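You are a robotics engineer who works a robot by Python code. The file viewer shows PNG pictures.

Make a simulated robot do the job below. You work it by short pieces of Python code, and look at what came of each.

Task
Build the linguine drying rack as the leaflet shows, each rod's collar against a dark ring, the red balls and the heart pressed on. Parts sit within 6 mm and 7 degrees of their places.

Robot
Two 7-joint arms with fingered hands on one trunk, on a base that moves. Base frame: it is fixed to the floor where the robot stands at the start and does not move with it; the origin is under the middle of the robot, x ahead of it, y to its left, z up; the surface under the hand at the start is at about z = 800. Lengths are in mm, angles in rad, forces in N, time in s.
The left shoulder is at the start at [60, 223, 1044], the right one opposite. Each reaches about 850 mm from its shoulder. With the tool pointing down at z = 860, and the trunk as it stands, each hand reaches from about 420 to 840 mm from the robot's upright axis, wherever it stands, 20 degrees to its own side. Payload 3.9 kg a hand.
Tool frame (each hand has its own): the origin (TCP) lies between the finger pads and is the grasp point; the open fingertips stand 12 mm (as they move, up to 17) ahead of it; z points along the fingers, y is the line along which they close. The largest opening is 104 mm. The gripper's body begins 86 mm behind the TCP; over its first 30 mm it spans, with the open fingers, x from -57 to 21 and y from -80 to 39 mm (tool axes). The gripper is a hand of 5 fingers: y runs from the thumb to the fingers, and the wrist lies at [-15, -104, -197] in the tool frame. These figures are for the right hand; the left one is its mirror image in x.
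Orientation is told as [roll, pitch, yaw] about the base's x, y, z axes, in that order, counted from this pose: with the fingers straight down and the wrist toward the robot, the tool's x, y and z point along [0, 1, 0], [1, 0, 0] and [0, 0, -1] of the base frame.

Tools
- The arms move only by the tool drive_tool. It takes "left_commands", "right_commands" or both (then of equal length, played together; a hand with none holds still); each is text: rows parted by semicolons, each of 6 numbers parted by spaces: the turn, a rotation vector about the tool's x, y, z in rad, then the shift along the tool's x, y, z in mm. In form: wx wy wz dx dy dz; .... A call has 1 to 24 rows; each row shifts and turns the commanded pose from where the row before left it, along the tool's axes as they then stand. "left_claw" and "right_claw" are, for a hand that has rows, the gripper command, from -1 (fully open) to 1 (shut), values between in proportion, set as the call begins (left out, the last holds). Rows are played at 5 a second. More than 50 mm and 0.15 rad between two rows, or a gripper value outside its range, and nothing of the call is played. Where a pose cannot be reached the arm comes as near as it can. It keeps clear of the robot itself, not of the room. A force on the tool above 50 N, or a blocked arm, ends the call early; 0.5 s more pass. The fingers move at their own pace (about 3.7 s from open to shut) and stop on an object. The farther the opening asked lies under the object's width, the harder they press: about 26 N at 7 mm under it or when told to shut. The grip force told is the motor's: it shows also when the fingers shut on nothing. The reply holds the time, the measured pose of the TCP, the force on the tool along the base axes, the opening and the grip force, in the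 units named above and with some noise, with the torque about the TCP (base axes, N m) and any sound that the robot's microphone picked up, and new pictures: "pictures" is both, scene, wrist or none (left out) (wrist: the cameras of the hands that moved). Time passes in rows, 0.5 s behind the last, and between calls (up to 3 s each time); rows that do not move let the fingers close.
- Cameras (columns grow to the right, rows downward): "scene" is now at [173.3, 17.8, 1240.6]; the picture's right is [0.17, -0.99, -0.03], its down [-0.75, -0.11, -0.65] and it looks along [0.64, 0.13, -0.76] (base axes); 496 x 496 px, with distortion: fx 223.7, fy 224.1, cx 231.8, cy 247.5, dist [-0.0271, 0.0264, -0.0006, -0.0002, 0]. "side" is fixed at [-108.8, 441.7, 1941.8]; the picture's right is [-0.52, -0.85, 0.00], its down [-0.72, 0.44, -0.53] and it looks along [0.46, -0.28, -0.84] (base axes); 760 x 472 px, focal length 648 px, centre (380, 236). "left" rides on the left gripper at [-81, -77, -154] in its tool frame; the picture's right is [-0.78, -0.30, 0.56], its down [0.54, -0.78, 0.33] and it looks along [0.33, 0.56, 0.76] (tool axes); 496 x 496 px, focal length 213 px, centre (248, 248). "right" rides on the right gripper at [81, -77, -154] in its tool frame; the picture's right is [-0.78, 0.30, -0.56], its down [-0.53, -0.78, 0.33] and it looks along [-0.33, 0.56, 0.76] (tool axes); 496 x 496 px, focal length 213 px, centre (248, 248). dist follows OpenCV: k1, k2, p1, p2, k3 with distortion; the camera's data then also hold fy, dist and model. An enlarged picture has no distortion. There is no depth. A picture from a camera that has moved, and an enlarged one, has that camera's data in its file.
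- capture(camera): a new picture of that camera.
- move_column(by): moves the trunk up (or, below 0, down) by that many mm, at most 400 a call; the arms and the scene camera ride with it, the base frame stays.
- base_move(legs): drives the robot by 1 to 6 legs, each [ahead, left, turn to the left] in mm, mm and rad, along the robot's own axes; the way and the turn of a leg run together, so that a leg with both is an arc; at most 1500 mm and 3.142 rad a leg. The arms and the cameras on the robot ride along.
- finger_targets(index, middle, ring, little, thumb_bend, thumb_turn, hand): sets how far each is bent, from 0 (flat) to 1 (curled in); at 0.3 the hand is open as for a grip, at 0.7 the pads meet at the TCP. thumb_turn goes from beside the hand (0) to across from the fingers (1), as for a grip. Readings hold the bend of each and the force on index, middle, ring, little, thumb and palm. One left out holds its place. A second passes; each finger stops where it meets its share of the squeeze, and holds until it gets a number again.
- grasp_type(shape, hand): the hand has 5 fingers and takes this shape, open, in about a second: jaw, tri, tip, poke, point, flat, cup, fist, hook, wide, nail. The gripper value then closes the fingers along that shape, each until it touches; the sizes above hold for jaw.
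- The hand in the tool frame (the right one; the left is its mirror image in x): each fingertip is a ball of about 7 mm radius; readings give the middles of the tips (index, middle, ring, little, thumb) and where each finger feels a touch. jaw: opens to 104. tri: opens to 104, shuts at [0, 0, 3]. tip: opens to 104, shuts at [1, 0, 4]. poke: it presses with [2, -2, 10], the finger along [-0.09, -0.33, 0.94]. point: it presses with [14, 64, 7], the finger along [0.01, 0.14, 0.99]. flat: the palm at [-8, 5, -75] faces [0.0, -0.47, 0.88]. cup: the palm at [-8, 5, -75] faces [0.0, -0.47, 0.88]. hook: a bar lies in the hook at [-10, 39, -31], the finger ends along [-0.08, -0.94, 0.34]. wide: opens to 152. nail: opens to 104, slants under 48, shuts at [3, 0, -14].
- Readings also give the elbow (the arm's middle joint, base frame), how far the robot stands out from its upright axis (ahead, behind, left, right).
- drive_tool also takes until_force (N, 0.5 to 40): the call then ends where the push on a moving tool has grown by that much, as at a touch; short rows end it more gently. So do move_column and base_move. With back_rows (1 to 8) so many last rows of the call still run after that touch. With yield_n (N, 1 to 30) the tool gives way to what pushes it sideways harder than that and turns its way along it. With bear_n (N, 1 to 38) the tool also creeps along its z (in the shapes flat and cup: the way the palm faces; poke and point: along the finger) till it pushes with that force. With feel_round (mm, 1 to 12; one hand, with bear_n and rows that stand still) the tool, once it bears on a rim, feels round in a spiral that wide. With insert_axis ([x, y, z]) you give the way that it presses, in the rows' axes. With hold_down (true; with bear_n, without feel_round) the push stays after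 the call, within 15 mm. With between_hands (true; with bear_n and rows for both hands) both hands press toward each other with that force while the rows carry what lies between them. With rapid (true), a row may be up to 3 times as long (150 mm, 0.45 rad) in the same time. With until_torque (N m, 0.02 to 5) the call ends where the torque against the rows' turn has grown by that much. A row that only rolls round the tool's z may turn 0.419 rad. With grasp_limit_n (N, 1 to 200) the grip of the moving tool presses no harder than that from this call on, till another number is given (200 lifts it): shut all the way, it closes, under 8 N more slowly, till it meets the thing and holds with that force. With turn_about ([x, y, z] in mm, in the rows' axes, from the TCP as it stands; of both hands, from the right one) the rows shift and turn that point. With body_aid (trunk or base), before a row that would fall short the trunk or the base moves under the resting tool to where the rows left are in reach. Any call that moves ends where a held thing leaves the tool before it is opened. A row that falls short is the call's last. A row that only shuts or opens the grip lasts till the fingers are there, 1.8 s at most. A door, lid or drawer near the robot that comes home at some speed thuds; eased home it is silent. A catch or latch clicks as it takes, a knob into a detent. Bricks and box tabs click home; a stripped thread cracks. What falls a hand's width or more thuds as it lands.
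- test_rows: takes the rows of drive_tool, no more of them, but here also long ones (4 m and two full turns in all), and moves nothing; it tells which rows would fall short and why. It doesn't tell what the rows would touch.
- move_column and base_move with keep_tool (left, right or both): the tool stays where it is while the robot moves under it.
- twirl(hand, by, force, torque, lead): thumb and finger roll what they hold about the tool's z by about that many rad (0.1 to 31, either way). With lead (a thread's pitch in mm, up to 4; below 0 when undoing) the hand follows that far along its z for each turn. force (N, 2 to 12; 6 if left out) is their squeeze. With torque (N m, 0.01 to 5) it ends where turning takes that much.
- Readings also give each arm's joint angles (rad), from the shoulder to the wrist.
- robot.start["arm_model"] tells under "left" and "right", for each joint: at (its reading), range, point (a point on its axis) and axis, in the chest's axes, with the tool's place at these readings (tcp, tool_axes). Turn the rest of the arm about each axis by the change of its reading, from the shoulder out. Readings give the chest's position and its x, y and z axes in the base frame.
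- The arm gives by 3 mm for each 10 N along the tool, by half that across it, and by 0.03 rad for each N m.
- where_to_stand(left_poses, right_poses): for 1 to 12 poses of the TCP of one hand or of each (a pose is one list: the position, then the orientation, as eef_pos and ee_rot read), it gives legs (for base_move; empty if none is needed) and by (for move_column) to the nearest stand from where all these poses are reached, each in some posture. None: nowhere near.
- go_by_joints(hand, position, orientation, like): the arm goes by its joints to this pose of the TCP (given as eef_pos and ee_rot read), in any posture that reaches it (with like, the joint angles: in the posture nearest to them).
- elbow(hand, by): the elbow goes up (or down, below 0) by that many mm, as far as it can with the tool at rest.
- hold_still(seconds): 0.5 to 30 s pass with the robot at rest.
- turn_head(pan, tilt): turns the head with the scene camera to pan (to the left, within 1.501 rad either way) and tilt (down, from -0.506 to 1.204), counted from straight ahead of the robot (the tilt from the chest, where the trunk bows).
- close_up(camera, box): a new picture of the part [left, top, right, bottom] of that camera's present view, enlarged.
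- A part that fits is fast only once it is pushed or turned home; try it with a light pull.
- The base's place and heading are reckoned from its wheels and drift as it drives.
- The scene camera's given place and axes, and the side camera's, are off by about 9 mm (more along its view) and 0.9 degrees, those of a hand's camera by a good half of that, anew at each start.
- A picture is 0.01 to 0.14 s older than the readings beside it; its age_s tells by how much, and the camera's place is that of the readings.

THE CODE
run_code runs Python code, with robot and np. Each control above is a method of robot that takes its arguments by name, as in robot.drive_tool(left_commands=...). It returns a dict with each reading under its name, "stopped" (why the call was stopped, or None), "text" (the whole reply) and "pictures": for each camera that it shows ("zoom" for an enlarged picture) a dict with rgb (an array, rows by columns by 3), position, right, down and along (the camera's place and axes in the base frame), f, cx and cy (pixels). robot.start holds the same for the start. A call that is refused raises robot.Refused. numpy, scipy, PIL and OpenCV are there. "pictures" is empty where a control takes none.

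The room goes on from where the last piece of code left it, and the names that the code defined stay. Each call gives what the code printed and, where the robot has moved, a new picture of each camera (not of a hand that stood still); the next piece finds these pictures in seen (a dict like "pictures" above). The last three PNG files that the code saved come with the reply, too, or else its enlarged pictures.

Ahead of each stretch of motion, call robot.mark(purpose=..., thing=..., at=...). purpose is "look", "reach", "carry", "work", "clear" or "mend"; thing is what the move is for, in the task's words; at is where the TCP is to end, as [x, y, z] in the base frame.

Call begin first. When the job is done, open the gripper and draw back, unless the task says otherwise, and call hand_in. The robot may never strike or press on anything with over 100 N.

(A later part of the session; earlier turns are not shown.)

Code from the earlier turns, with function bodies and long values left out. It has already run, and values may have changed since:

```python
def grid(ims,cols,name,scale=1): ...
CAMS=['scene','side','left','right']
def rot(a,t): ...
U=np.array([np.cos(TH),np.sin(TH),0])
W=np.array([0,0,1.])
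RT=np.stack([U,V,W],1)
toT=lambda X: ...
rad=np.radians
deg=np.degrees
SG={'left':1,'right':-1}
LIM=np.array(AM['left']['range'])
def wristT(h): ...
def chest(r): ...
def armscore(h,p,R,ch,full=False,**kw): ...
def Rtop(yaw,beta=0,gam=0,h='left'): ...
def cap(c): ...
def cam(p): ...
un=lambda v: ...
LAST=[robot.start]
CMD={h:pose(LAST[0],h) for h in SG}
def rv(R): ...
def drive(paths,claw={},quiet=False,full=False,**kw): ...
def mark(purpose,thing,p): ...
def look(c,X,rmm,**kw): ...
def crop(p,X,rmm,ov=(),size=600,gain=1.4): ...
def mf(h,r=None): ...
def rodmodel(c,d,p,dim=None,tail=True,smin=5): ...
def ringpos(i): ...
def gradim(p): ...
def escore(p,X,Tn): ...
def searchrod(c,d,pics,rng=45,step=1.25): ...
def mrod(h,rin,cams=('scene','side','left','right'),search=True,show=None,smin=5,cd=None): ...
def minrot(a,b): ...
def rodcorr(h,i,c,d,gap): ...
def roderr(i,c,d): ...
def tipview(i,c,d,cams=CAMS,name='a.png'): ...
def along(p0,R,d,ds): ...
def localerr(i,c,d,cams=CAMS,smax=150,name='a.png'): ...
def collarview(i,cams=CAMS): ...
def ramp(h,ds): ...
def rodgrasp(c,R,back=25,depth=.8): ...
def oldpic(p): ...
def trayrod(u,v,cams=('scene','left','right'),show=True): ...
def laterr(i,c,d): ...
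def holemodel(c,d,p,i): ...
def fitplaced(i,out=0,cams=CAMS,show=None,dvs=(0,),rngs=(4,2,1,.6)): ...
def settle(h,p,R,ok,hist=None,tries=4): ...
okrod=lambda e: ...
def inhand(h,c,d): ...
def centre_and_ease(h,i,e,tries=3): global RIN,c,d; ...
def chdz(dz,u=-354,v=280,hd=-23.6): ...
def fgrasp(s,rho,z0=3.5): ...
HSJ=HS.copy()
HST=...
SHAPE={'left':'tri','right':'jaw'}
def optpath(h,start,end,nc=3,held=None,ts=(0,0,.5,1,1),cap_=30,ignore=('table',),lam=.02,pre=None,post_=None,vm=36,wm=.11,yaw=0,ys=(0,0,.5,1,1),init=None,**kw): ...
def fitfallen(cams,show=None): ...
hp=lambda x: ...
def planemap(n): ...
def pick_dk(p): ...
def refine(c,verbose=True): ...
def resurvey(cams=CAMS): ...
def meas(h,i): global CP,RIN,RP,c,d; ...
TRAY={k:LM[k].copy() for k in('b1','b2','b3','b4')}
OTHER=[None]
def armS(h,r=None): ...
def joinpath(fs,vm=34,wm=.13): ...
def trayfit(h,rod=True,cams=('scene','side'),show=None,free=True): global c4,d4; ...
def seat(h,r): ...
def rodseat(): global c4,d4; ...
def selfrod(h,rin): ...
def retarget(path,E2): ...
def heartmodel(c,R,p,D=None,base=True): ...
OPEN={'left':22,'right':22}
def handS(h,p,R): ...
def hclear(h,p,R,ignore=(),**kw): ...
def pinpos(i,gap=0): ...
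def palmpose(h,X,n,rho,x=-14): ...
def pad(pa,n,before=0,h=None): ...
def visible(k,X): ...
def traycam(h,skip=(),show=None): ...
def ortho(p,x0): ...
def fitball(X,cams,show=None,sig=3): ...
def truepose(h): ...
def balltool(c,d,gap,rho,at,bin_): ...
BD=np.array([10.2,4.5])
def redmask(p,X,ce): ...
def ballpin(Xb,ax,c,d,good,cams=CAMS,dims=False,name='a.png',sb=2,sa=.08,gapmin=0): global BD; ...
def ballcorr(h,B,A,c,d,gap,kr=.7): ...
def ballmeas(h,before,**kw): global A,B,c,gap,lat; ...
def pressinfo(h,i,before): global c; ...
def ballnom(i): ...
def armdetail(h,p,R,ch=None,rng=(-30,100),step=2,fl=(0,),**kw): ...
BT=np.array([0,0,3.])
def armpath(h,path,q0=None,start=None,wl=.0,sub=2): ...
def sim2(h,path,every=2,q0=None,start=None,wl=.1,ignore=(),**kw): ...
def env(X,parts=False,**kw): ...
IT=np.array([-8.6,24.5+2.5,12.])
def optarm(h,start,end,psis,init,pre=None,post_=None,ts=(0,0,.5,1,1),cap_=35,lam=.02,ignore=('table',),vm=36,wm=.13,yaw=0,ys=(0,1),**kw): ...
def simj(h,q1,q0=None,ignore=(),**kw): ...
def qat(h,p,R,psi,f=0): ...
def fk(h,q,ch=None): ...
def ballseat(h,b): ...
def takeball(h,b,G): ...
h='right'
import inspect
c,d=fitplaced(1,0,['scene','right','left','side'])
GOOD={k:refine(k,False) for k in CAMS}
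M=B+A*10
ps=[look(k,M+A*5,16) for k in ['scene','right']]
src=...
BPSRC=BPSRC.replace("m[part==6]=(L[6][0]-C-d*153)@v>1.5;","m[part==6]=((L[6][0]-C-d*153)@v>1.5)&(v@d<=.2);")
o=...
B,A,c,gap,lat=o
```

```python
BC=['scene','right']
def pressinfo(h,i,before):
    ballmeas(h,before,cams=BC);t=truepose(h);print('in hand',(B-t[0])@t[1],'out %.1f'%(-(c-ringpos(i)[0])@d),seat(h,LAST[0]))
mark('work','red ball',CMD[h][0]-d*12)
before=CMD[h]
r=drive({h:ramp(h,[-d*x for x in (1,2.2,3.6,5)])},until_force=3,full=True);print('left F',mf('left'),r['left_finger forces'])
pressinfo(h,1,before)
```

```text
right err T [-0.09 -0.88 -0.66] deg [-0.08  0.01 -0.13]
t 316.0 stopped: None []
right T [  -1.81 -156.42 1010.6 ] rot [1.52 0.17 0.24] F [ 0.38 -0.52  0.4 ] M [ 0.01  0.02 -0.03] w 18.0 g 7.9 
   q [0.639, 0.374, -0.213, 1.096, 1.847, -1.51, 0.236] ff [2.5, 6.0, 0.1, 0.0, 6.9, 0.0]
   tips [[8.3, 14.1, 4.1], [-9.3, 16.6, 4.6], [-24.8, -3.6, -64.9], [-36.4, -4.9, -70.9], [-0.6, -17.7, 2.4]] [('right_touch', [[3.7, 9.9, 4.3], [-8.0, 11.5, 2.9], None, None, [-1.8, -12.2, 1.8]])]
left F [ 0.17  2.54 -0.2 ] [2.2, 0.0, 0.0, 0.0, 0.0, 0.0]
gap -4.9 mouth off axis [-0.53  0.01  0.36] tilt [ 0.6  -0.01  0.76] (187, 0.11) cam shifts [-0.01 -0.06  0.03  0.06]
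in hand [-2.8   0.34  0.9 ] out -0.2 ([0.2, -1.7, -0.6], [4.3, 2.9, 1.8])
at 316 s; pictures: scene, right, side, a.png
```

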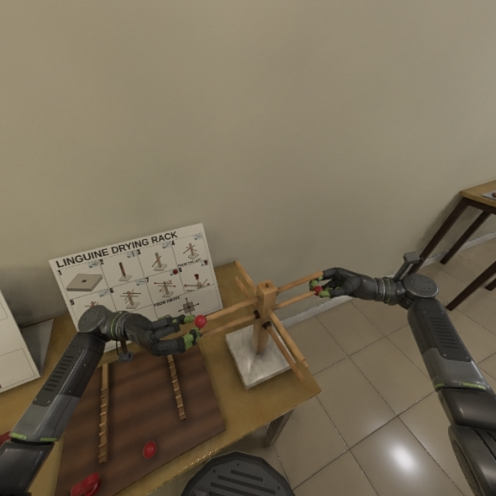

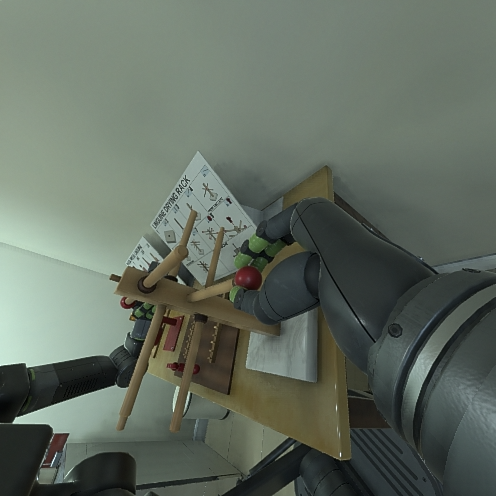

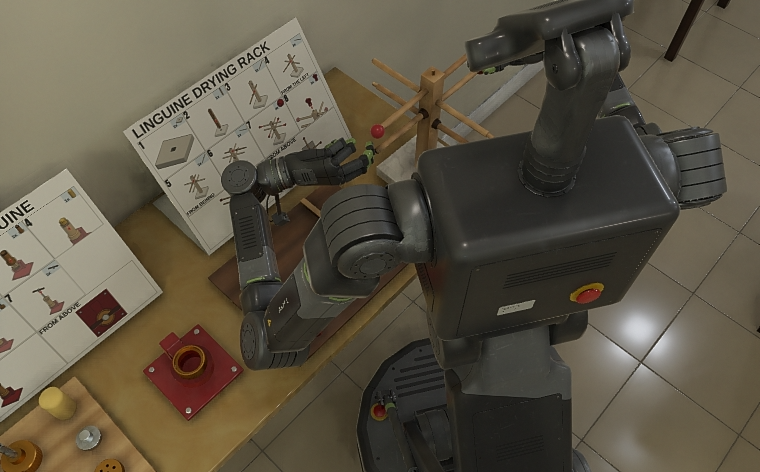

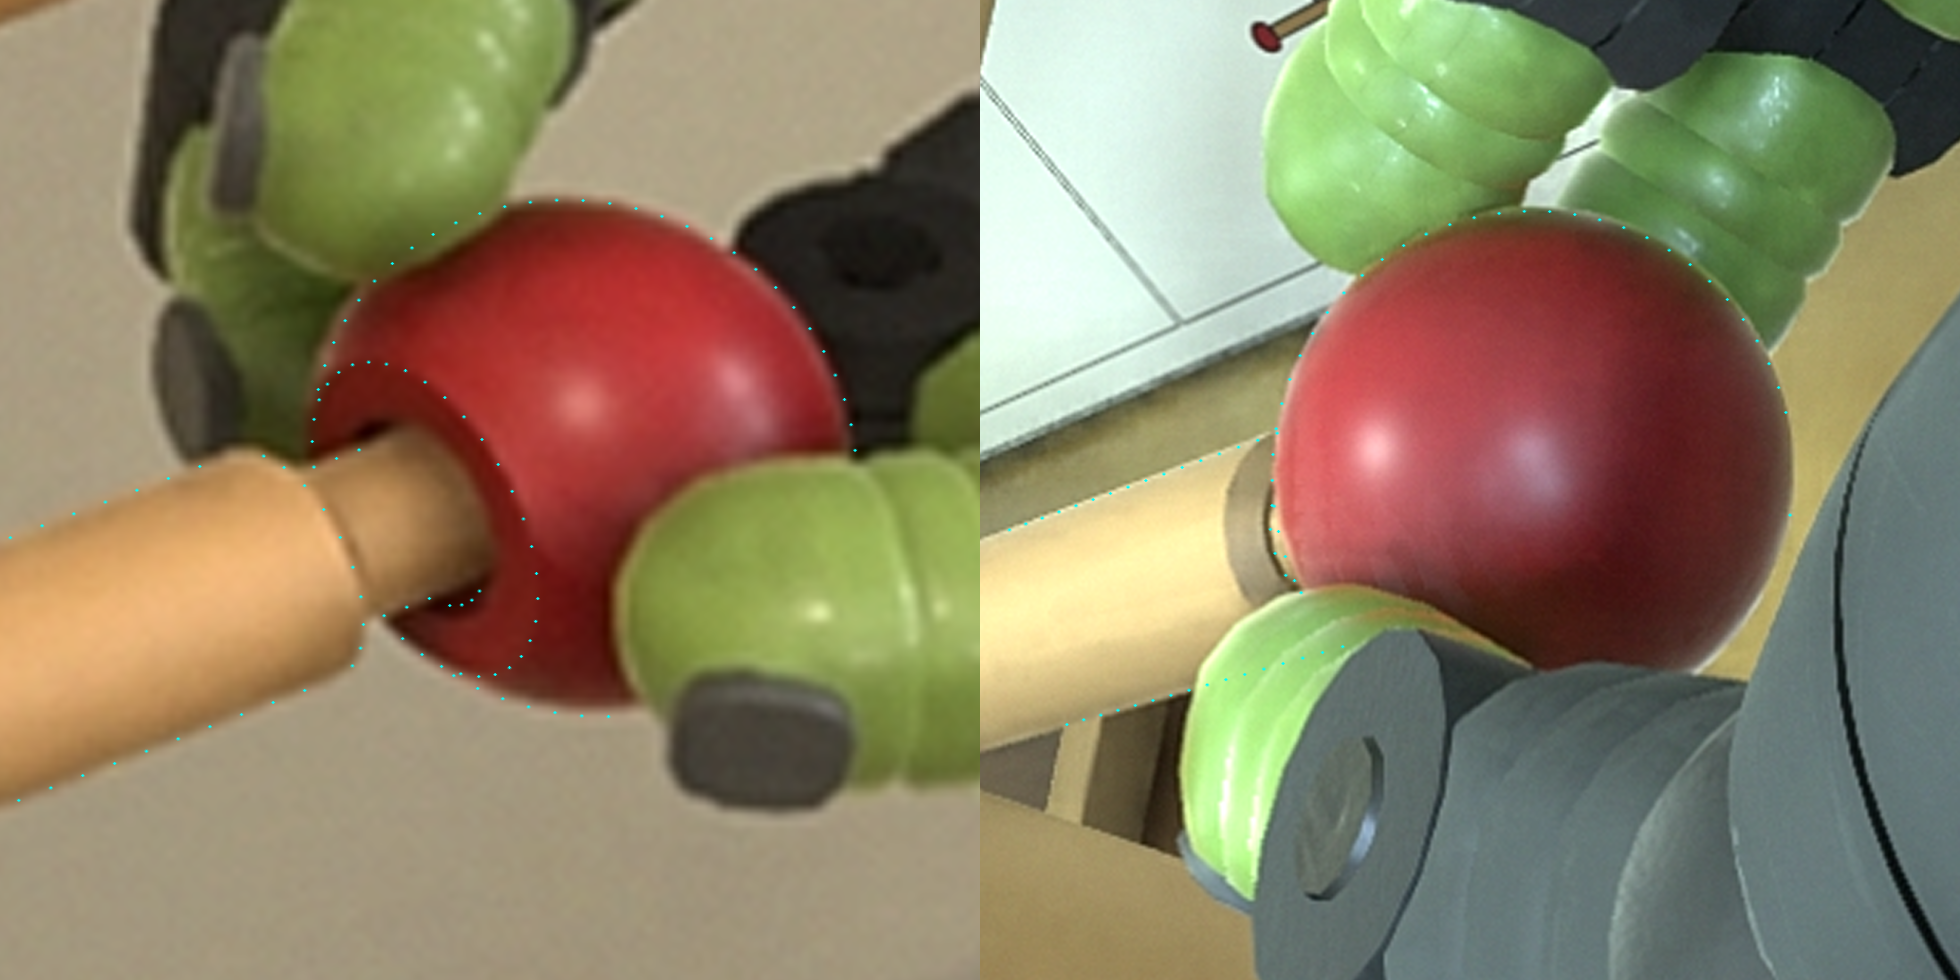

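```python
before=CMD[h]
r=drive({h:ramp(h,[-d*x for x in (1.5,3.2,4.8,5.8)])},until_force=3,full=True);print('left F',mf('left'),r['left_finger forces'],seat(h,r))
if not r['stopped']:
    r=drive({h:ramp(h,[-d*x for x in (.3,1.2,2.4,3.6,4.8,6,7)])},claw={h:1},grasp_limit_n=17,until_force=8,full=True);print('left F',mf('left'),r['left_finger forces'],seat(h,r))
    print(r['text'][:600])
pressinfo(h,1,before)
```

```text
right err T [ 0.26 -1.3   0.84] deg [-0.08  0.01 -0.13]
t 317.3 stopped: None []
right T [  -1.39 -151.04 1012.1 ] rot [1.52 0.17 0.24] F [-0.18 -0.68 -1.4 ] M [-0.01 -0.02 -0.02] w 18.0 g 7.9 
   q [0.625, 0.37, -0.213, 1.122, 1.843, -1.499, 0.248] ff [2.5, 6.0, 0.0, 0.1, 6.9, 0.0]
   tips [[8.3, 14.1, 4.1], [-9.3, 16.6, 4.6], [-24.8, -3.6, -64.9], [-36.4, -4.9, -70.9], [-0.6, -17.7, 2.4]] [('right_touch', [[4.1, 10.5, 3.5], [-7.3, 10.6, 3.0], None, None, [-2.0, -12.7, 1.7]])]
left F [ 0.15  1.72 -0.2 ] [1.8, 0.0, 0.0, 0.0, 0.0, 0.0] ([-0.6, -1.6, -0.7], [3.5, 3.0, 1.7])
right err T [-0.47 -3.77  1.13] deg [-0.08  0.01 -0.24]
t 319.2 stopped: None ['heard: snap']
right T [  -2.04 -146.52 1012.4 ] rot [1.52 0.17 0.24] F [-0.36 -5.18 -0.1 ] M [-0.04  0.02 -0.01] w 16.4 g 16.9 
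   q [0.614, 0.368, -0.215, 1.143, 1.84, -1.487, 0.258] ff [6.6, 11.5, 0.0, 0.1, 14.9, 0.0]
   tips [[7.9, 11.5, 3.9], [-8.3, 16.1, 4.7], [-24.8, -3.6, -64.9], [-36.4, -4.9, -70.9], [-0.4, -16.1, 2.2]] [('right_touch', [[4.3, 9.1, 3.3], [-6.4, 12.4, 2.3], None, None, [-1.1, -10.7, 1.7]])]
left F [-0.06  4.78 -0.5 ] [4.7, 0.0, 0.0, 0.1, 0.0, 0.1] ([-0.6, -2.4, -0.5], [3.3, 2.3, 1.7])
clock: 319.2
left_eef_pos: [590.0, 60.0, 1007.5]
left_ee_rot: [1.558, -0.351, -2.878]
left_force: [-1.3, 4.6, -0.5]
left_torque: [0.02, -0.02, -0.1]
left_grip_width: 36.9
left_grip_force: 0.0
left_shape: tri
left_bend: [0.57, 0.56, 0.95, 0.96, 0.55, 1.0]
left_finger forces: [4.7, 0.0, 0.0, 0.1, 0.0, 0.1]
left_fingertips: [[-8.2, 23.2, 3.7], [9.7, 24.7, 3.6], [24.5, -7.4, -55.6], [37.0, -8.9, -62.1], [0.2, -26.3, 3.2]]
left_touch: [[-9.2, 25.2, 10.8], -, -, -, -]
left_joint angles: [-0.023, 0.483, 0.087, 1.749, 2.264, -1.566, -2.679]
left_elbow: [347.8, 364.2, 955.3]
right_eef_pos: [638.5, -246
gap -16.0 mouth off axis [ 1.2  -0.01 -2.  ] tilt [ 0.13 -0.    0.7 ] (106, 0.11) cam shifts [ 0.   -0.01 -0.01  0.02]
in hand [-4.92  2.27  2.42] out -0.2 ([-0.6, -2.4, -0.5], [3.3, 2.3, 1.7])
at 319 s; pictures: scene, right, side, a.png
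```

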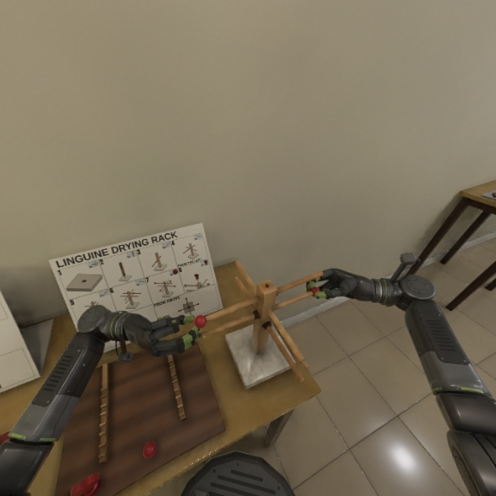

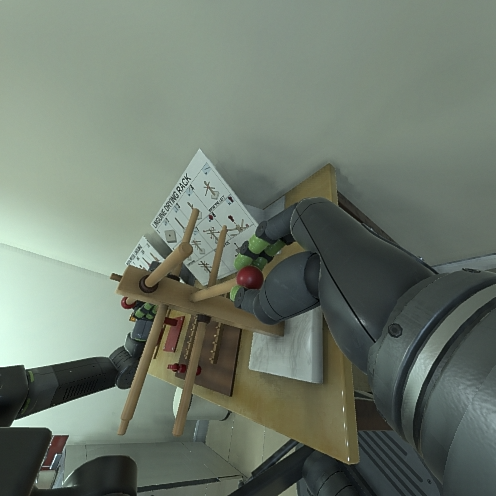

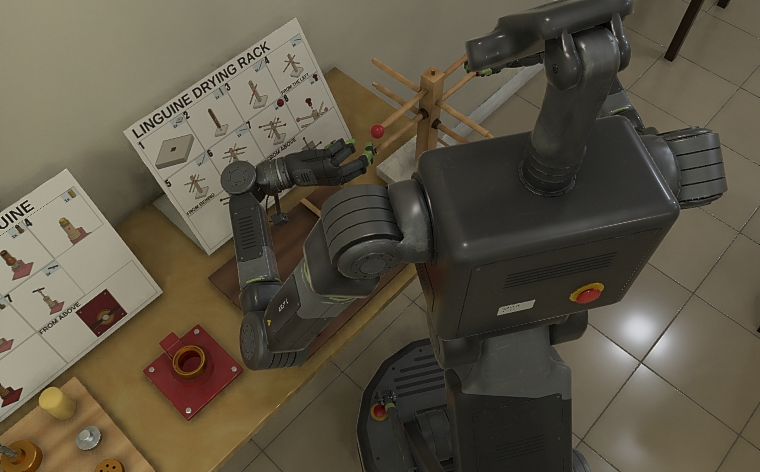

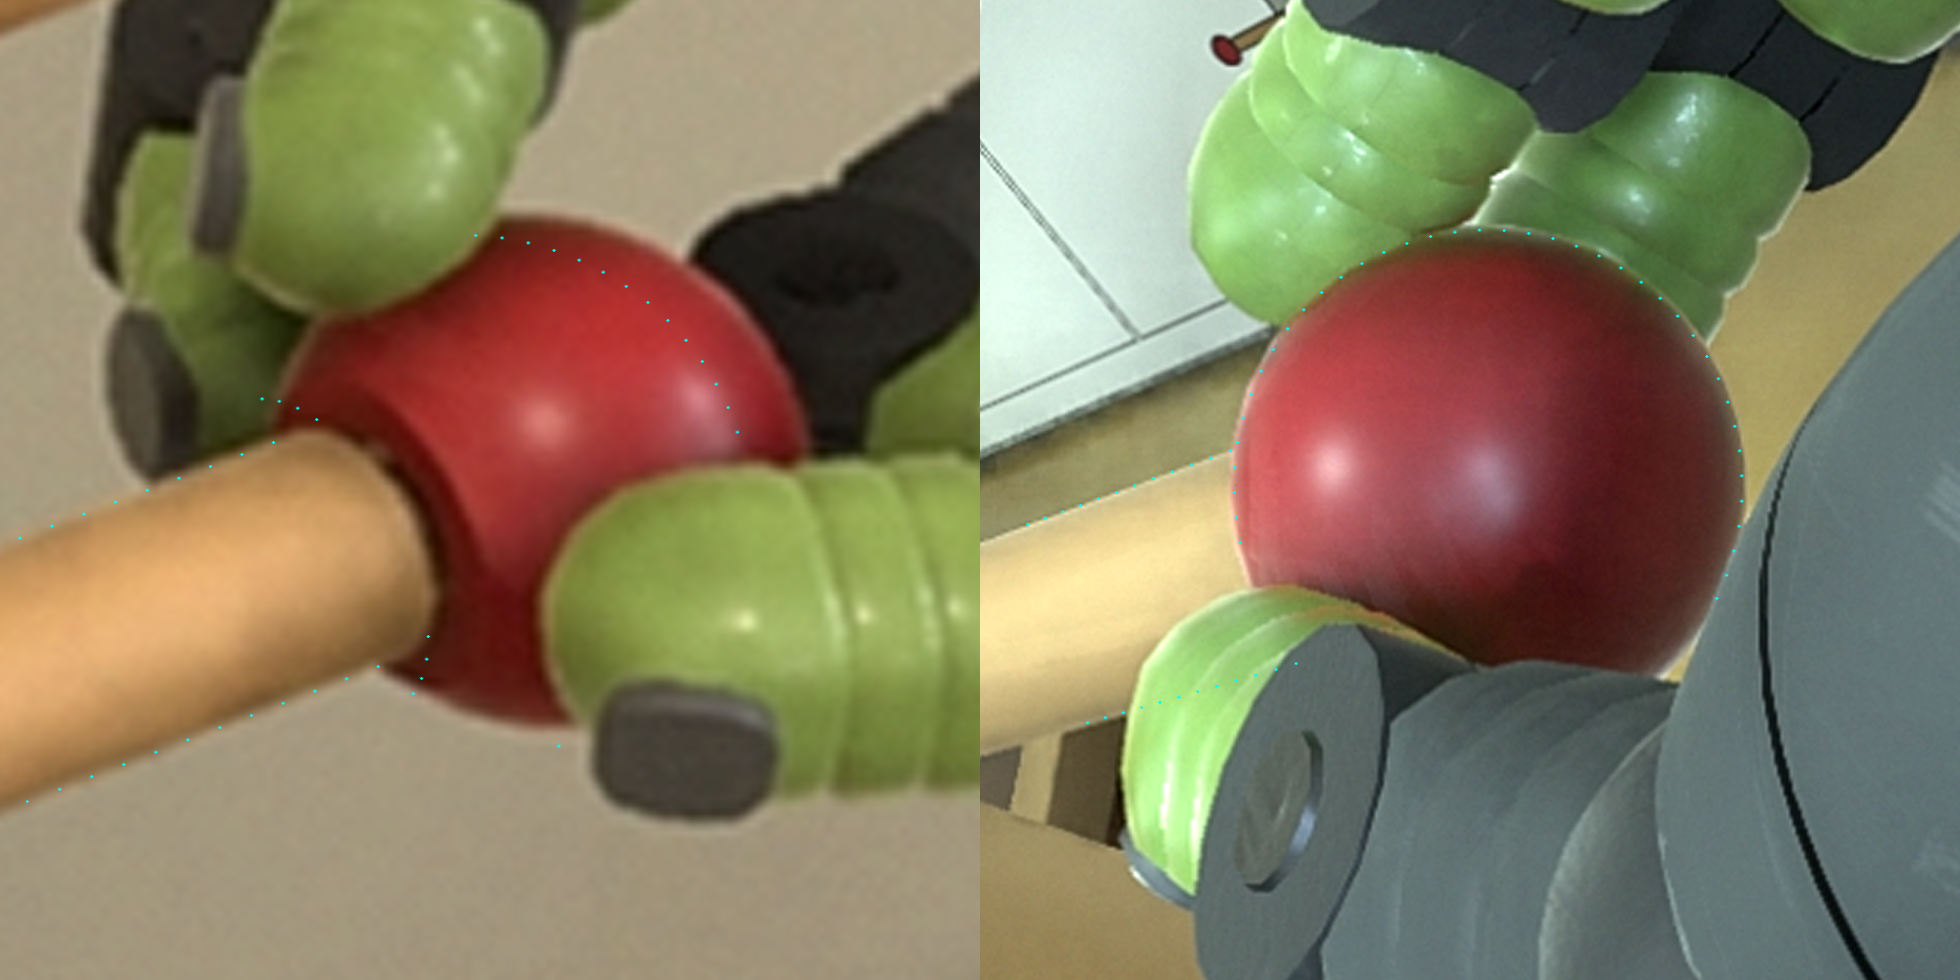

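```python
before=CMD[h];mark('work','red ball',CMD[h][0]+d*6.5)
r=drive({h:ramp(h,[d*x+(U*.6-W*.3)*x/6.5 for x in (2,4,5.5,6.5,6.5,6.5,6.5)]),'left':ramp('left',[-d*x for x in (2,5,8,10,10,10,10)])},full=True);print('F',mf(h),mf('left'),seat(h,r))
GOOD={k:refine(k,False) for k in CAMS}
B=fitball(ballnom(1)[0]-U*2,('scene','right'));print('off nominal',(B-ballnom(1)[0])@RT)
collarview(1)
```

```text
right err T [-0.73  1.    0.54] deg [-0.08  0.01 -0.13]
left err T [-2.02  0.42 -0.88] deg [0.13 0.22 0.09]
t 321.4 stopped: None []
right T [  -1.78 -148.25 1011.5 ] rot [1.52 0.17 0.24] F [1.36 1.19 0.7 ] M [ 0.03 -0.04 -0.05] w 16.5 g 17.1 
   q [0.623, 0.368, -0.215, 1.124, 1.841, -1.496, 0.248] ff [6.7, 11.3, 0.0, 0.0, 14.4, 0.1]
   tips [[8.2, 12.4, 3.2], [-8.3, 16.1, 4.7], [-24.8, -3.6, -64.9], [-36.4, -4.9, -70.9], [-0.4, -16.1, 2.2]] [('right_touch', [[3.9, 9.7, 3.1], [-6.6, 12.0, 2.7], None, None, [-0.2, -10.5, 2.0]])]
left T [  30.52  172.11 1006.4 ] rot [ 1.56 -0.35 -2.87] F [-0.6   0.47  1.1 ] M [-0.01 -0.02 -0.02] w 35.5 g 0.0 
   q [-0.044, 0.494, 0.11, 1.758, 2.276, -1.576, -2.681] ff [0.0, 0.1, 0.0, 0.1, 0.0, 0.1]
   tips [[-9.3, 25.0, 4.0], [9.7, 24.7, 3.6], [24.5, -7.4, -55.6], [37.0, -8.9, -62.1], [0.2, -26.3, 3.2]] []
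F [ 0.17  0.93 -0.02] [0.13 0.09 0.17] ([-0.1, -2.0, -0.2], [3.1, 2.7, 2.0])
ball [  -0.35 -148.43 1006.85] (104, 0.22)
off nominal [-1.76 -0.53 -1.16]
at 321 s; pictures: scene, left, side, a.png
```

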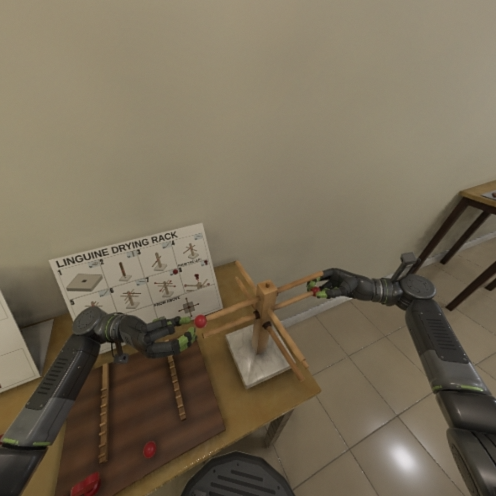

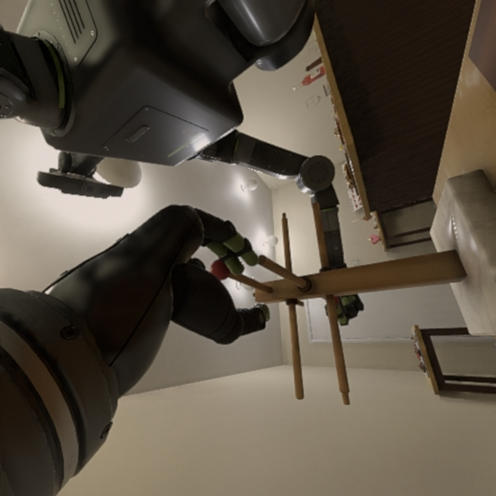

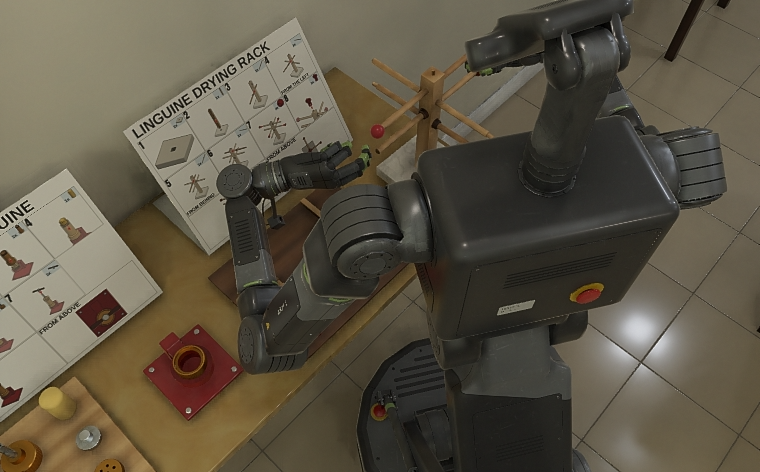

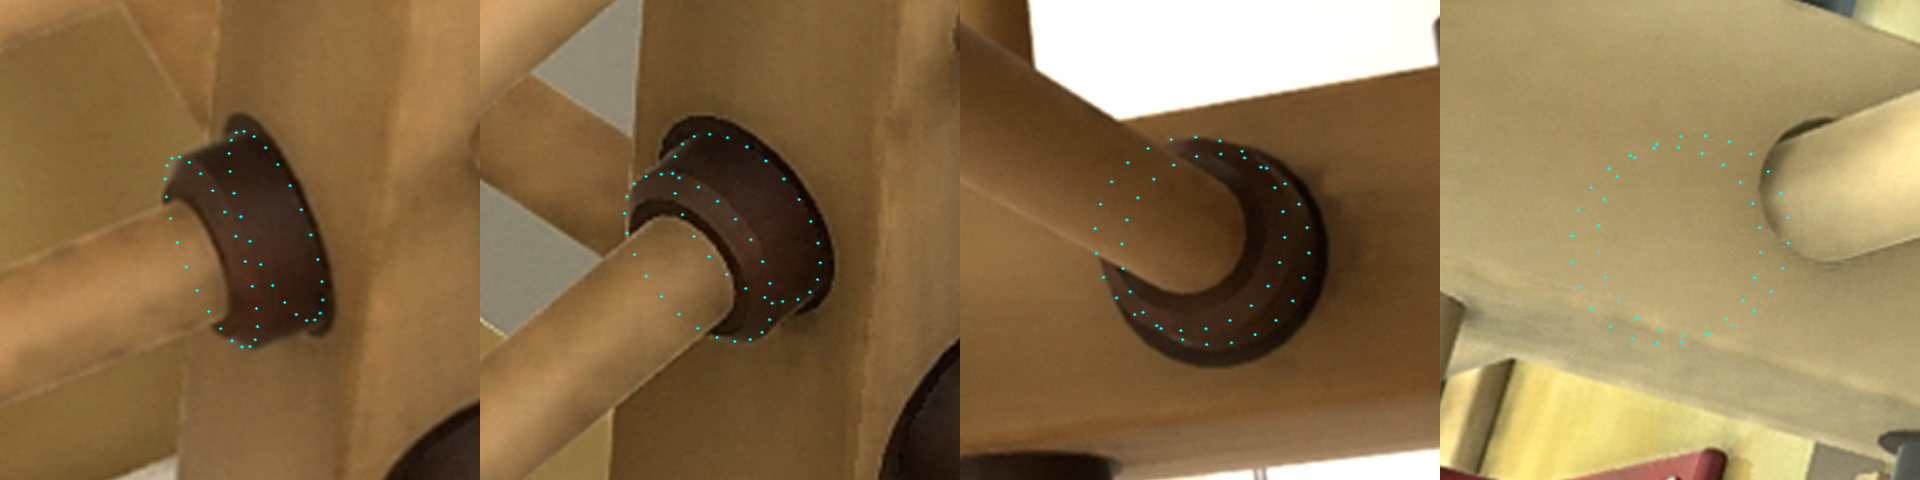

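```python
print(HST.round(1).tolist()); print(HSJ.round(1).tolist()); print(LIM,SG,wristT('left')); print({k:LAST[0][k] for k in LAST[0] if 'stand' in k or 'chest' in k or 'base' in k or 'out' in k})
```

```text
[[0.0, -20.0, -8.0, 11.0], [0.0, -30.0, -35.0, 13.0], [0.0, -35.0, -60.0, 15.0], [0.0, -30.0, -90.0, 23.0], [6.0, 24.0, -8.0, 10.0], [-12.0, 24.0, -8.0, 10.0], [10.0, 42.0, -32.0, 12.0], [-15.0, 42.0, -32.0, 12.0], [8.0, 30.0, -65.0, 16.0], [-17.0, 30.0, -65.0, 16.0], [-43.0, 26.0, -70.0, 16.0], [0.0, 0.0, -92.0, 23.0], [-35.0, 0.0, -92.0, 23.0], [-15.0, -30.0, -112.0, 28.0], [-15.0, -60.0, -140.0, 28.0], [-15.0, -104.0, -197.0, 45.0], [84.0, -82.0, -161.0, 22.0], [45.0, -78.0, -156.0, 9.0], [-27.0, 12.0, -34.0, 12.0], [-41.0, 10.0, -42.0, 12.0], [-30.0, 32.0, -45.0, 12.0], [-25.0, -9.0, -53.0, 9.0]]
[[0.0, -20.0, -8.0, 11.0], [0.0, -30.0, -35.0, 13.0], [0.0, -35.0, -60.0, 15.0], [0.0, -30.0, -90.0, 23.0], [6.0, 24.0, -8.0, 10.0], [-12.0, 24.0, -8.0, 10.0], [-29.0, 25.0, -10.0, 10.0], [-44.0, 26.0, -24.0, 10.0], [10.0, 42.0, -32.0, 12.0], [-15.0, 42.0, -32.0, 12.0], [-44.0, 40.0, -42.0, 12.0], [8.0, 30.0, -65.0, 16.0], [-17.0, 30.0, -65.0, 16.0], [-43.0, 26.0, -70.0, 16.0], [0.0, 0.0, -92.0, 23.0], [-35.0, 0.0, -92.0, 23.0], [-15.0, -30.0, -112.0, 28.0], [-15.0, -60.0, -140.0, 28.0], [-15.0, -104.0, -197.0, 45.0], [84.0, -82.0, -161.0, 22.0], [45.0, -78.0, -156.0, 9.0]]
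[[-1.15  2.97]
 [-0.4   2.57]
 [-2.57  2.57]
 [ 0.03  2.51]
 [-2.86  2.86]
 [-2.01  2.01]
 [-3.    3.  ]] {'left': 1, 'right': -1} [  15.  -104.3 -197.2]
{"left joints allow a turn about the tool's z of": [0.698, -3.491], "right joints allow a turn about the tool's z of": [1.745, -1.047], 'stands out': [573.0, 329.0, 449.0, 403.0], 'chest position': [184.6, 23.8, 1242.6], 'chest axes': [[0.9498, -0.3127, -0.0055], [0.3127, 0.9498, -0.0005], [0.0054, -0.0012, 1.0]]}
at 321 s; pictures: none, as the robot has not moved
```

```python
HSP=np.array([r_ for i,r_ in enumerate(HST) if i not in(5,7)]+[[-10,12,-33,12],[-12,34,-45,12],[-10,-9,-53,9]])
_handS=handS
def handS(h,p,R):
    if SHAPE[h]!='tip': return _handS(h,p,R)
    H=HSP.copy();w=OPEN[h];k=np.where(H[:,2]>-26,.95,np.where(H[:,2]>-45,.55,0));k[-7:]=0
    H[:,1]+=np.sign(H[:,1])*k*(w-22)/2;y=w/2+7.5;H=np.r_[H,[[2,y,4.2,7],[0,-y,2.6,7]]];return p+(H[:,:3]*[-SG[h],1,1])@R.T,H[:,3]
OTHER[0]=None;SHAPE['left']='tip';OPEN['left']=22;ch=chest(LAST[0]);c0,d0=ringpos(0)
res=[]
for be in (-50,-40,-30,-15,0,15,30,40,50,60):
  for ga in (-15,0,10,20):
    at=Rtop(0,be,ga,'left').T@-W;best=(-999,)
    for rho in range(-180,180,10):
        E=balltool(c0,d0,8,rho,at,BT);hc=hclear('left',*E,ignore=('rod1',),balls=[1,3])
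        if hc[0]<0: continue
        s,q=armscore('left',*E,ch,balls=[1,3]);v=min(s,hc[0]+10)
        if v>best[0]: best=(round(v),rho,round(s),round(hc[0]),hc[1],q,toT(E[0]+E[1]@wristT('left')).round())
    print(be,ga,best)
SHAPE['left']='tri';OPEN['left']=34
```

```text
-50 -15 (11, 60, 25, 1, 'leaf', array([ 1.37,  0.25, -1.39,  0.47,  2.  , -1.83,  2.12]), array([ 307.,   76., 1140.]))
-50 0 (30, 50, 54, 20, 'leaf', array([ 1.5 ,  0.31, -1.76,  0.67,  2.17, -1.64,  2.  ]), array([ 284.,   60., 1163.]))
-50 10 (36, 50, 72, 26, 'rod3', array([ 1.45,  0.44, -1.57,  0.92,  1.96, -1.51,  1.97]), array([ 264.,   76., 1168.]))
-50 20 (38, 70, 59, 28, 'rod3', array([ 0.81,  0.41, -0.45,  1.28,  1.24, -1.58,  1.74]), array([ 240.,  155., 1127.]))
-40 -15 (-100, -100, -100, 4, 'wall', None, array([334., -93., 858.]))
-40 0 (11, 70, 11, 6, 'leaf', array([ 1.59, -0.11,  2.46,  0.56, -1.9 , -1.73,  1.08]), array([ 310.,   99., 1124.]))
-40 10 (38, 50, 48, 28, 'leaf', array([ 1.44,  0.31, -1.57,  0.63,  2.02, -1.66,  1.69]), array([ 290.,   66., 1157.]))
-40 20 (36, 50, 65, 26, 'rod3', array([ 1.26,  0.45, -1.18,  0.96,  1.66, -1.57,  1.71]), array([ 266.,   91., 1161.]))
-30 -15 (-999,)
-30 0 (-100, -100, -100, 3, 'table', None, array([334., -90., 856.]))
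-30 10 (18, 60, 18, 17, 'leaf', array([ 1.54, -0.1 ,  2.37,  0.42, -1.87, -1.74,  0.9 ]), array([ 312.,   83., 1132.]))
-30 20 (34, 40, 48, 24, 'leaf', array([ 1.42,  0.29, -1.48,  0.62,  1.88, -1.66,  1.45]), array([ 287.,   58., 1162.]))
-15 -15 (-999,)
-15 0 (-999,)
-15 10 (-100, -110, -100, 6, 'wall', None, array([337., -92., 861.]))
-15 20 (16, 40, 16, 17, 'leaf', array([ 1.56, -0.09,  2.45,  0.41, -1.97, -1.67,  0.57]), array([ 309.,   75., 1139.]))
0 -15 (-999,)
0 0 (-999,)
0 10 (-999,)
0 20 (0, 30, 0, 3, 'leaf', array([ 1.53, -0.03,  2.54,  0.39, -1.86, -1.63,  0.13]), array([ 319.,   99., 1115.]))
15 -15 (-999,)
15 0 (-999,)
15 10 (-999,)
15 20 (2, 10, 2, 2, 'leaf', array([ 1.56, -0.05,  2.54,  0.47, -1.8 , -1.58, -0.24]), array([ 316.,  101., 1116.]))
30 -15 (-999,)
30 0 (-999,)
30 10 (-100, -150, -100, 14, 'wall', None, array([ 329., -148.,  924.]))
30 20 (29, -10, 29, 19, 'leaf', array([ 1.58, -0.17,  2.28,  0.5 , -1.71, -1.59, -0.35]), array([ 301.,   67., 1148.]))
40 -15 (-999,)
40 0 (-100, -160, -100, 8, 'leaf', None, array([ 332., -135.,  904.]))
40 10 (22, -10, 22, 27, 'leaf', array([ 1.56, -0.12,  2.37,  0.47, -1.66, -1.61, -0.71]), array([ 309.,   81., 1135.]))
40 20 (39, -10, 54, 29, 'leaf', array([ 1.19,  0.25, -0.75,  0.72,  1.34, -1.64,  0.12]), array([ 284.,   70., 1159.]))
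50 -15 (-100, -170, -100, 0, 'leaf', None, array([ 331., -111.,  869.]))
50 0 (25, -10, 25, 30, 'leaf', array([ 1.58, -0.13,  2.37,  0.5 , -1.62, -1.62, -1.03]), array([ 307.,   81., 1138.]))
50 10 (44, -10, 48, 34, 'rod3', array([ 1.13,  0.22, -0.57,  0.74,  1.27, -1.66, -0.2 ]), array([ 287.,   78., 1154.]))
50 20 (41, 10, 48, 31, 'leaf', array([ 0.85,  0.15, -0.1 ,  1.11,  0.98, -1.67, -0.15]), array([ 262.,  133., 1136.]))
60 -15 (28, -10, 28, 33, 'rod3', array([ 1.59, -0.14,  2.37,  0.48, -1.63, -1.65, -1.35]), array([ 303.,   70., 1146.]))
60 0 (44, -10, 56, 34, 'rod3', array([ 1.14,  0.25, -0.66,  0.8 ,  1.36, -1.62, -0.42]), array([ 280.,   76., 1160.]))
60 10 (46, 10, 49, 36, 'rod3', array([ 0.84,  0.15, -0.1 ,  1.14,  1.03, -1.65, -0.41]), array([ 259.,  137., 1134.]))
60 20 (47, 20, 59, 37, 'rod3', array([ 0.71,  0.12,  0.01,  1.31,  0.97, -1.57, -0.3 ]), array([ 236.,  163., 1121.]))
at 321 s; pictures: none, as the robot has not moved
```

```python
SHAPE['left']='tip';OPEN['left']=34
for b in ('b4',):
  for be,ga in ((55,5),(-50,4)):
    for yaw in range(-180,180,15):
        R=Rtop(yaw,be,ga,'left');p=TRAY[b]-R@BT;hc=hclear('left',p,R,ignore=(b,'table'),balls=[1,3]);s,q=armscore('left',p,R,ch,balls=[1,3])
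        X,r_=handS('left',p,R);tb=(env(X,parts=True)['table']-r_)[:-2]
        if s>0 and hc[0]>-5: print(b,be,yaw,'arm %.0f'%s,q,'hand %s %.0f'%hc[::-1],'table %.0f (%d)'%(tb.min(),tb.argmin()),toT(p+R@wristT('left')).round())
SHAPE['left']='tri'
```

```text
b4 55 -135 arm 24 [-0.8   0.01  1.02  1.82 -1.4   1.85  0.12] hand heart 17 table 3 (0) [-134.  668.  936.]
b4 55 -120 arm 52 [-0.76  1.51 -1.14  1.89 -2.17 -1.19  1.51] hand heart 12 table 3 (0) [-182.  654.  936.]
b4 55 -105 arm 83 [-0.55  1.44 -1.41  1.96 -1.93 -1.31  1.38] hand heart 7 table 3 (0) [-225.  628.  936.]
b4 55 -90 arm 72 [-0.48  1.35 -1.52  2.03 -1.72 -1.46  1.28] hand heart 1 table 3 (0) [-261.  592.  936.]
b4 55 -75 arm 62 [-0.67  1.23 -1.28  2.1  -1.58 -1.54  1.21] hand heart -2 table 3 (0) [-285.  548.  936.]
b4 55 90 arm 53 [ 1.15  1.11 -2.17  1.86  1.73 -1.65  2.61] hand rail 1 table 3 (0) [ 50. 362. 936.]
b4 55 120 arm 59 [ 0.95  1.33 -1.96  1.75  1.98 -1.54  2.59] hand heart 10 table 3 (0) [ 87. 455. 936.]
b4 55 135 arm 37 [ 1.18  0.04  2.27  1.71 -2.16 -1.44  1.02] hand heart 14 table 3 (0) [ 86. 505. 936.]
b4 -50 -15 arm 38 [-0.25  1.51 -1.65  1.83 -1.89 -1.27 -2.56] hand press -2 table -4 (17) [-171.  663.  928.]
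b4 -50 0 arm 75 [-0.35  1.44 -1.62  1.91  1.47  1.42  0.5 ] hand press 9 table -4 (17) [-217.  640.  928.]
b4 -50 15 arm 72 [-0.68  1.34 -1.29  1.98  1.62  1.51  0.45] hand press 25 table -4 (17) [-256.  605.  928.]
b4 -50 30 arm 52 [-0.8   1.22 -1.13  2.05  1.76  1.6   0.39] hand heart 23 table -4 (17) [-284.  562.  928.]
b4 -50 45 arm 41 [-0.88  1.07 -0.99  2.11  1.88  1.68  0.33] hand heart 17 table -4 (17) [-300.  513.  928.]
b4 -50 60 arm 32 [-0.87  0.93 -0.91  2.16  1.99  1.79  0.27] hand heart 11 table -4 (17) [-302.  461.  928.]
b4 -50 75 arm 4 [-0.89  0.73 -0.76  2.19 -1.08 -1.86 -2.95] hand heart 5 table 0 (17) [-292.  411.  928.]
at 321 s; pictures: none, as the robot has not moved
```

```python
print(IT);OPEN['right']=35
tail0=c0-d0*135.3;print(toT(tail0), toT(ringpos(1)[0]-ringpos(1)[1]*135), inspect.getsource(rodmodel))
ITR=np.array([8.6,24.6,4.3])
for ang in (0,20,35):
  n=np.array([0,np.sin(rad(ang)),np.cos(rad(ang))])
  Rb=minrot(CMD['right'][1]@n,d0)@CMD['right'][1]
  for ro in range(-120,121,20):
    R=rot(d0,rad(ro))@Rb;p=tail0-d0*2-R@(ITR+n*8);s,q=armscore('right',p,R,ch,balls=[1,3]);hc=hclear('right',p,R,ignore=('rod1',),balls=[1,3])
    if s>10: print(ang,ro,'arm %.0f'%s,q,'hand %s %.0f'%hc[::-1],'turn %.0f'%np.linalg.norm(deg(rv(R@CMD['right'][1].T))),'to pick %.0f'%np.linalg.norm(deg(rv(R@Rtop(65,0,0,'right').T))),toT(p+R@wristT('right')).round())
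```

```text
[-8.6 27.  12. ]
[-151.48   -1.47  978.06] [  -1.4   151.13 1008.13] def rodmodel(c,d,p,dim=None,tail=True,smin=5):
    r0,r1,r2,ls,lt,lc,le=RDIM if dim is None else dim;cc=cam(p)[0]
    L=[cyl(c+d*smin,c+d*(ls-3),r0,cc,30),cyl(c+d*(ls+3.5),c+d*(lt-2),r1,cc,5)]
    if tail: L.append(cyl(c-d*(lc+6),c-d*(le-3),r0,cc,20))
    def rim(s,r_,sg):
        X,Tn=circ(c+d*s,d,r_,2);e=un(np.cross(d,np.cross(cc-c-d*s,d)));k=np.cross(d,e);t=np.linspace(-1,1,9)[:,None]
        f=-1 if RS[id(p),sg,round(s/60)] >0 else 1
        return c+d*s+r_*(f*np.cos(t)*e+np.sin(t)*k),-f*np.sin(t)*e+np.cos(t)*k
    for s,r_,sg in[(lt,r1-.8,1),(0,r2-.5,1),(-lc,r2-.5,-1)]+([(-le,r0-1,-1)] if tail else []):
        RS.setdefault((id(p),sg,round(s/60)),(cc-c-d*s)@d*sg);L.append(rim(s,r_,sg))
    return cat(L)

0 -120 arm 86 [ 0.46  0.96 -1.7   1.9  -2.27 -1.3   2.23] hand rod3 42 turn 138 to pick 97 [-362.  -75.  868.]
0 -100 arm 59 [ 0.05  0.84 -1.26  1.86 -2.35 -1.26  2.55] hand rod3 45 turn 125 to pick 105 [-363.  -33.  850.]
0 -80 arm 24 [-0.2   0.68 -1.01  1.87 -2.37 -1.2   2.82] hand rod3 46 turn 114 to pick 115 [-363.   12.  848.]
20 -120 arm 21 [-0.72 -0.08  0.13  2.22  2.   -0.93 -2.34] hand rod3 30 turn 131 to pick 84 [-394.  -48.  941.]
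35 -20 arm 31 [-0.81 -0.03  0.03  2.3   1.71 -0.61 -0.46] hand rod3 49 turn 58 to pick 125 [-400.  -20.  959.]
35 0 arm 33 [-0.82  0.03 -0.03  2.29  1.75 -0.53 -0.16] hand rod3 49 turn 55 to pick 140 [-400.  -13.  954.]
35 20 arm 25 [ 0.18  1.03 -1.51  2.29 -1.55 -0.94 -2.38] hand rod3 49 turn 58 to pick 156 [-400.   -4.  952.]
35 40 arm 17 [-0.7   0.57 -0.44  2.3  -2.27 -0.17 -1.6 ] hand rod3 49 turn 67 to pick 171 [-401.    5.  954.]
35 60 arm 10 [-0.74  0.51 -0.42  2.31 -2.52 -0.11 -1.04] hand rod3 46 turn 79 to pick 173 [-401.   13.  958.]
at 321 s; pictures: none, as the robot has not moved
```

```python
from scipy.spatial.transform import Rotation as Rot_
OPEN['right']=45;res=[];Rp=Rtop(65,0,0,'right');Rc=CMD['right'][1]
for R in Rot_.random(5000,random_state=1).as_matrix():
    t1=np.linalg.norm(deg(rv(R@Rc.T)));t2=np.linalg.norm(deg(rv(R@Rp.T)))
    if t1+t2>185: continue
    n=R.T@d0
    if n[2]<.15: continue
    for nm,tip,k in(('thumb',np.array([0,-30,2.6]),-1),('index',np.array([8.5,30,4.2]),-3)):
        p=tail0-d0*2-R@(tip+n*8);X,r_=handS('right',p,R);D=env(X,parts=True,balls=[1,3]);m=np.ones(len(X),bool);m[k]=False;m[0 if k==-1 else 4]=False
        cl=min((D['rod1']-r_)[m].min(),min((v-r_).min() for kk,v in D.items() if kk!='rod1'))
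        if cl<10: continue
        s,q=armscore('right',p,R,ch,balls=[1,3])
        if s>30: res.append((min(s,70)+min(cl,25)-(t1+t2)*.3,nm,n.round(2),round(s),round(cl),round(t1),round(t2),q,toT(p+R@wristT('right')).round(),R))
res.sort(key=lambda x:-x[0])
for x in res[:14]: print(*x[1:-1])
```

```text
thumb [-0.4   0.7   0.59] 85 27 51 117 [ 0.36  1.03 -1.35  1.95 -2.27 -0.87 -2.08] [-325. -122.  911.]
thumb [-0.27  0.79  0.55] 75 21 42 116 [-0.38  0.19  0.05  2.01  1.99 -0.92 -0.31] [-325. -132.  934.]
thumb [-0.53  0.67  0.52] 106 28 55 120 [-0.3   0.4  -0.24  1.81 -0.41  0.91  2.16] [-306. -124.  879.]
thumb [-0.48  0.79  0.38] 105 19 46 110 [-0.18  0.54 -0.32  1.81 -0.5   0.9   2.3 ] [-288. -158.  905.]
thumb [-0.4   0.64  0.66] 84 31 55 123 [ 0.12  0.96 -1.11  1.95 -2.3  -0.85 -2.08] [-333. -102.  900.]
thumb [-0.24  0.8   0.55] 81 21 42 124 [-0.4   0.26 -0.03  1.97  2.14 -0.82 -0.31] [-326. -124.  918.]
thumb [-0.27  0.67  0.69] 73 30 51 130 [-0.5   0.19 -0.03  2.03  2.23 -0.69 -0.49] [-344.  -91.  913.]
thumb [-0.14  0.85  0.5 ] 69 17 35 116 [-0.35  0.2   0.07  2.06  1.8  -0.97 -0.06] [-321. -142.  955.]
thumb [-0.58  0.65  0.49] 106 29 58 124 [-0.24  0.47 -0.38  1.73 -0.16  0.96  1.98] [-299. -115.  860.]
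index [0.04 0.96 0.26] 74 11 18 120 [-0.39  0.22  0.14  2.02  1.84 -1.28  0.18] [-344. -159.  944.]
thumb [-0.53  0.83  0.2 ] 100 14 44 107 [ 0.03  0.64 -0.56  1.67 -0.3   1.04  2.21] [-254. -175.  894.]
thumb [-0.42  0.59  0.69] 70 18 62 106 [-0.44  0.18  0.04  2.05  2.17 -0.86 -0.86] [-336. -116.  932.]
thumb [0.68 0.7  0.23] 66 24 36 139 [-0.1   0.27  0.04  2.07  1.35 -1.53  1.1 ] [-269. -180. 1025.]
thumb [-0.51  0.68  0.53] 88 15 55 104 [-0.31  0.27 -0.02  1.93  2.24 -0.99 -0.77] [-308. -147.  923.]
at 321 s; pictures: none, as the robot has not moved
```

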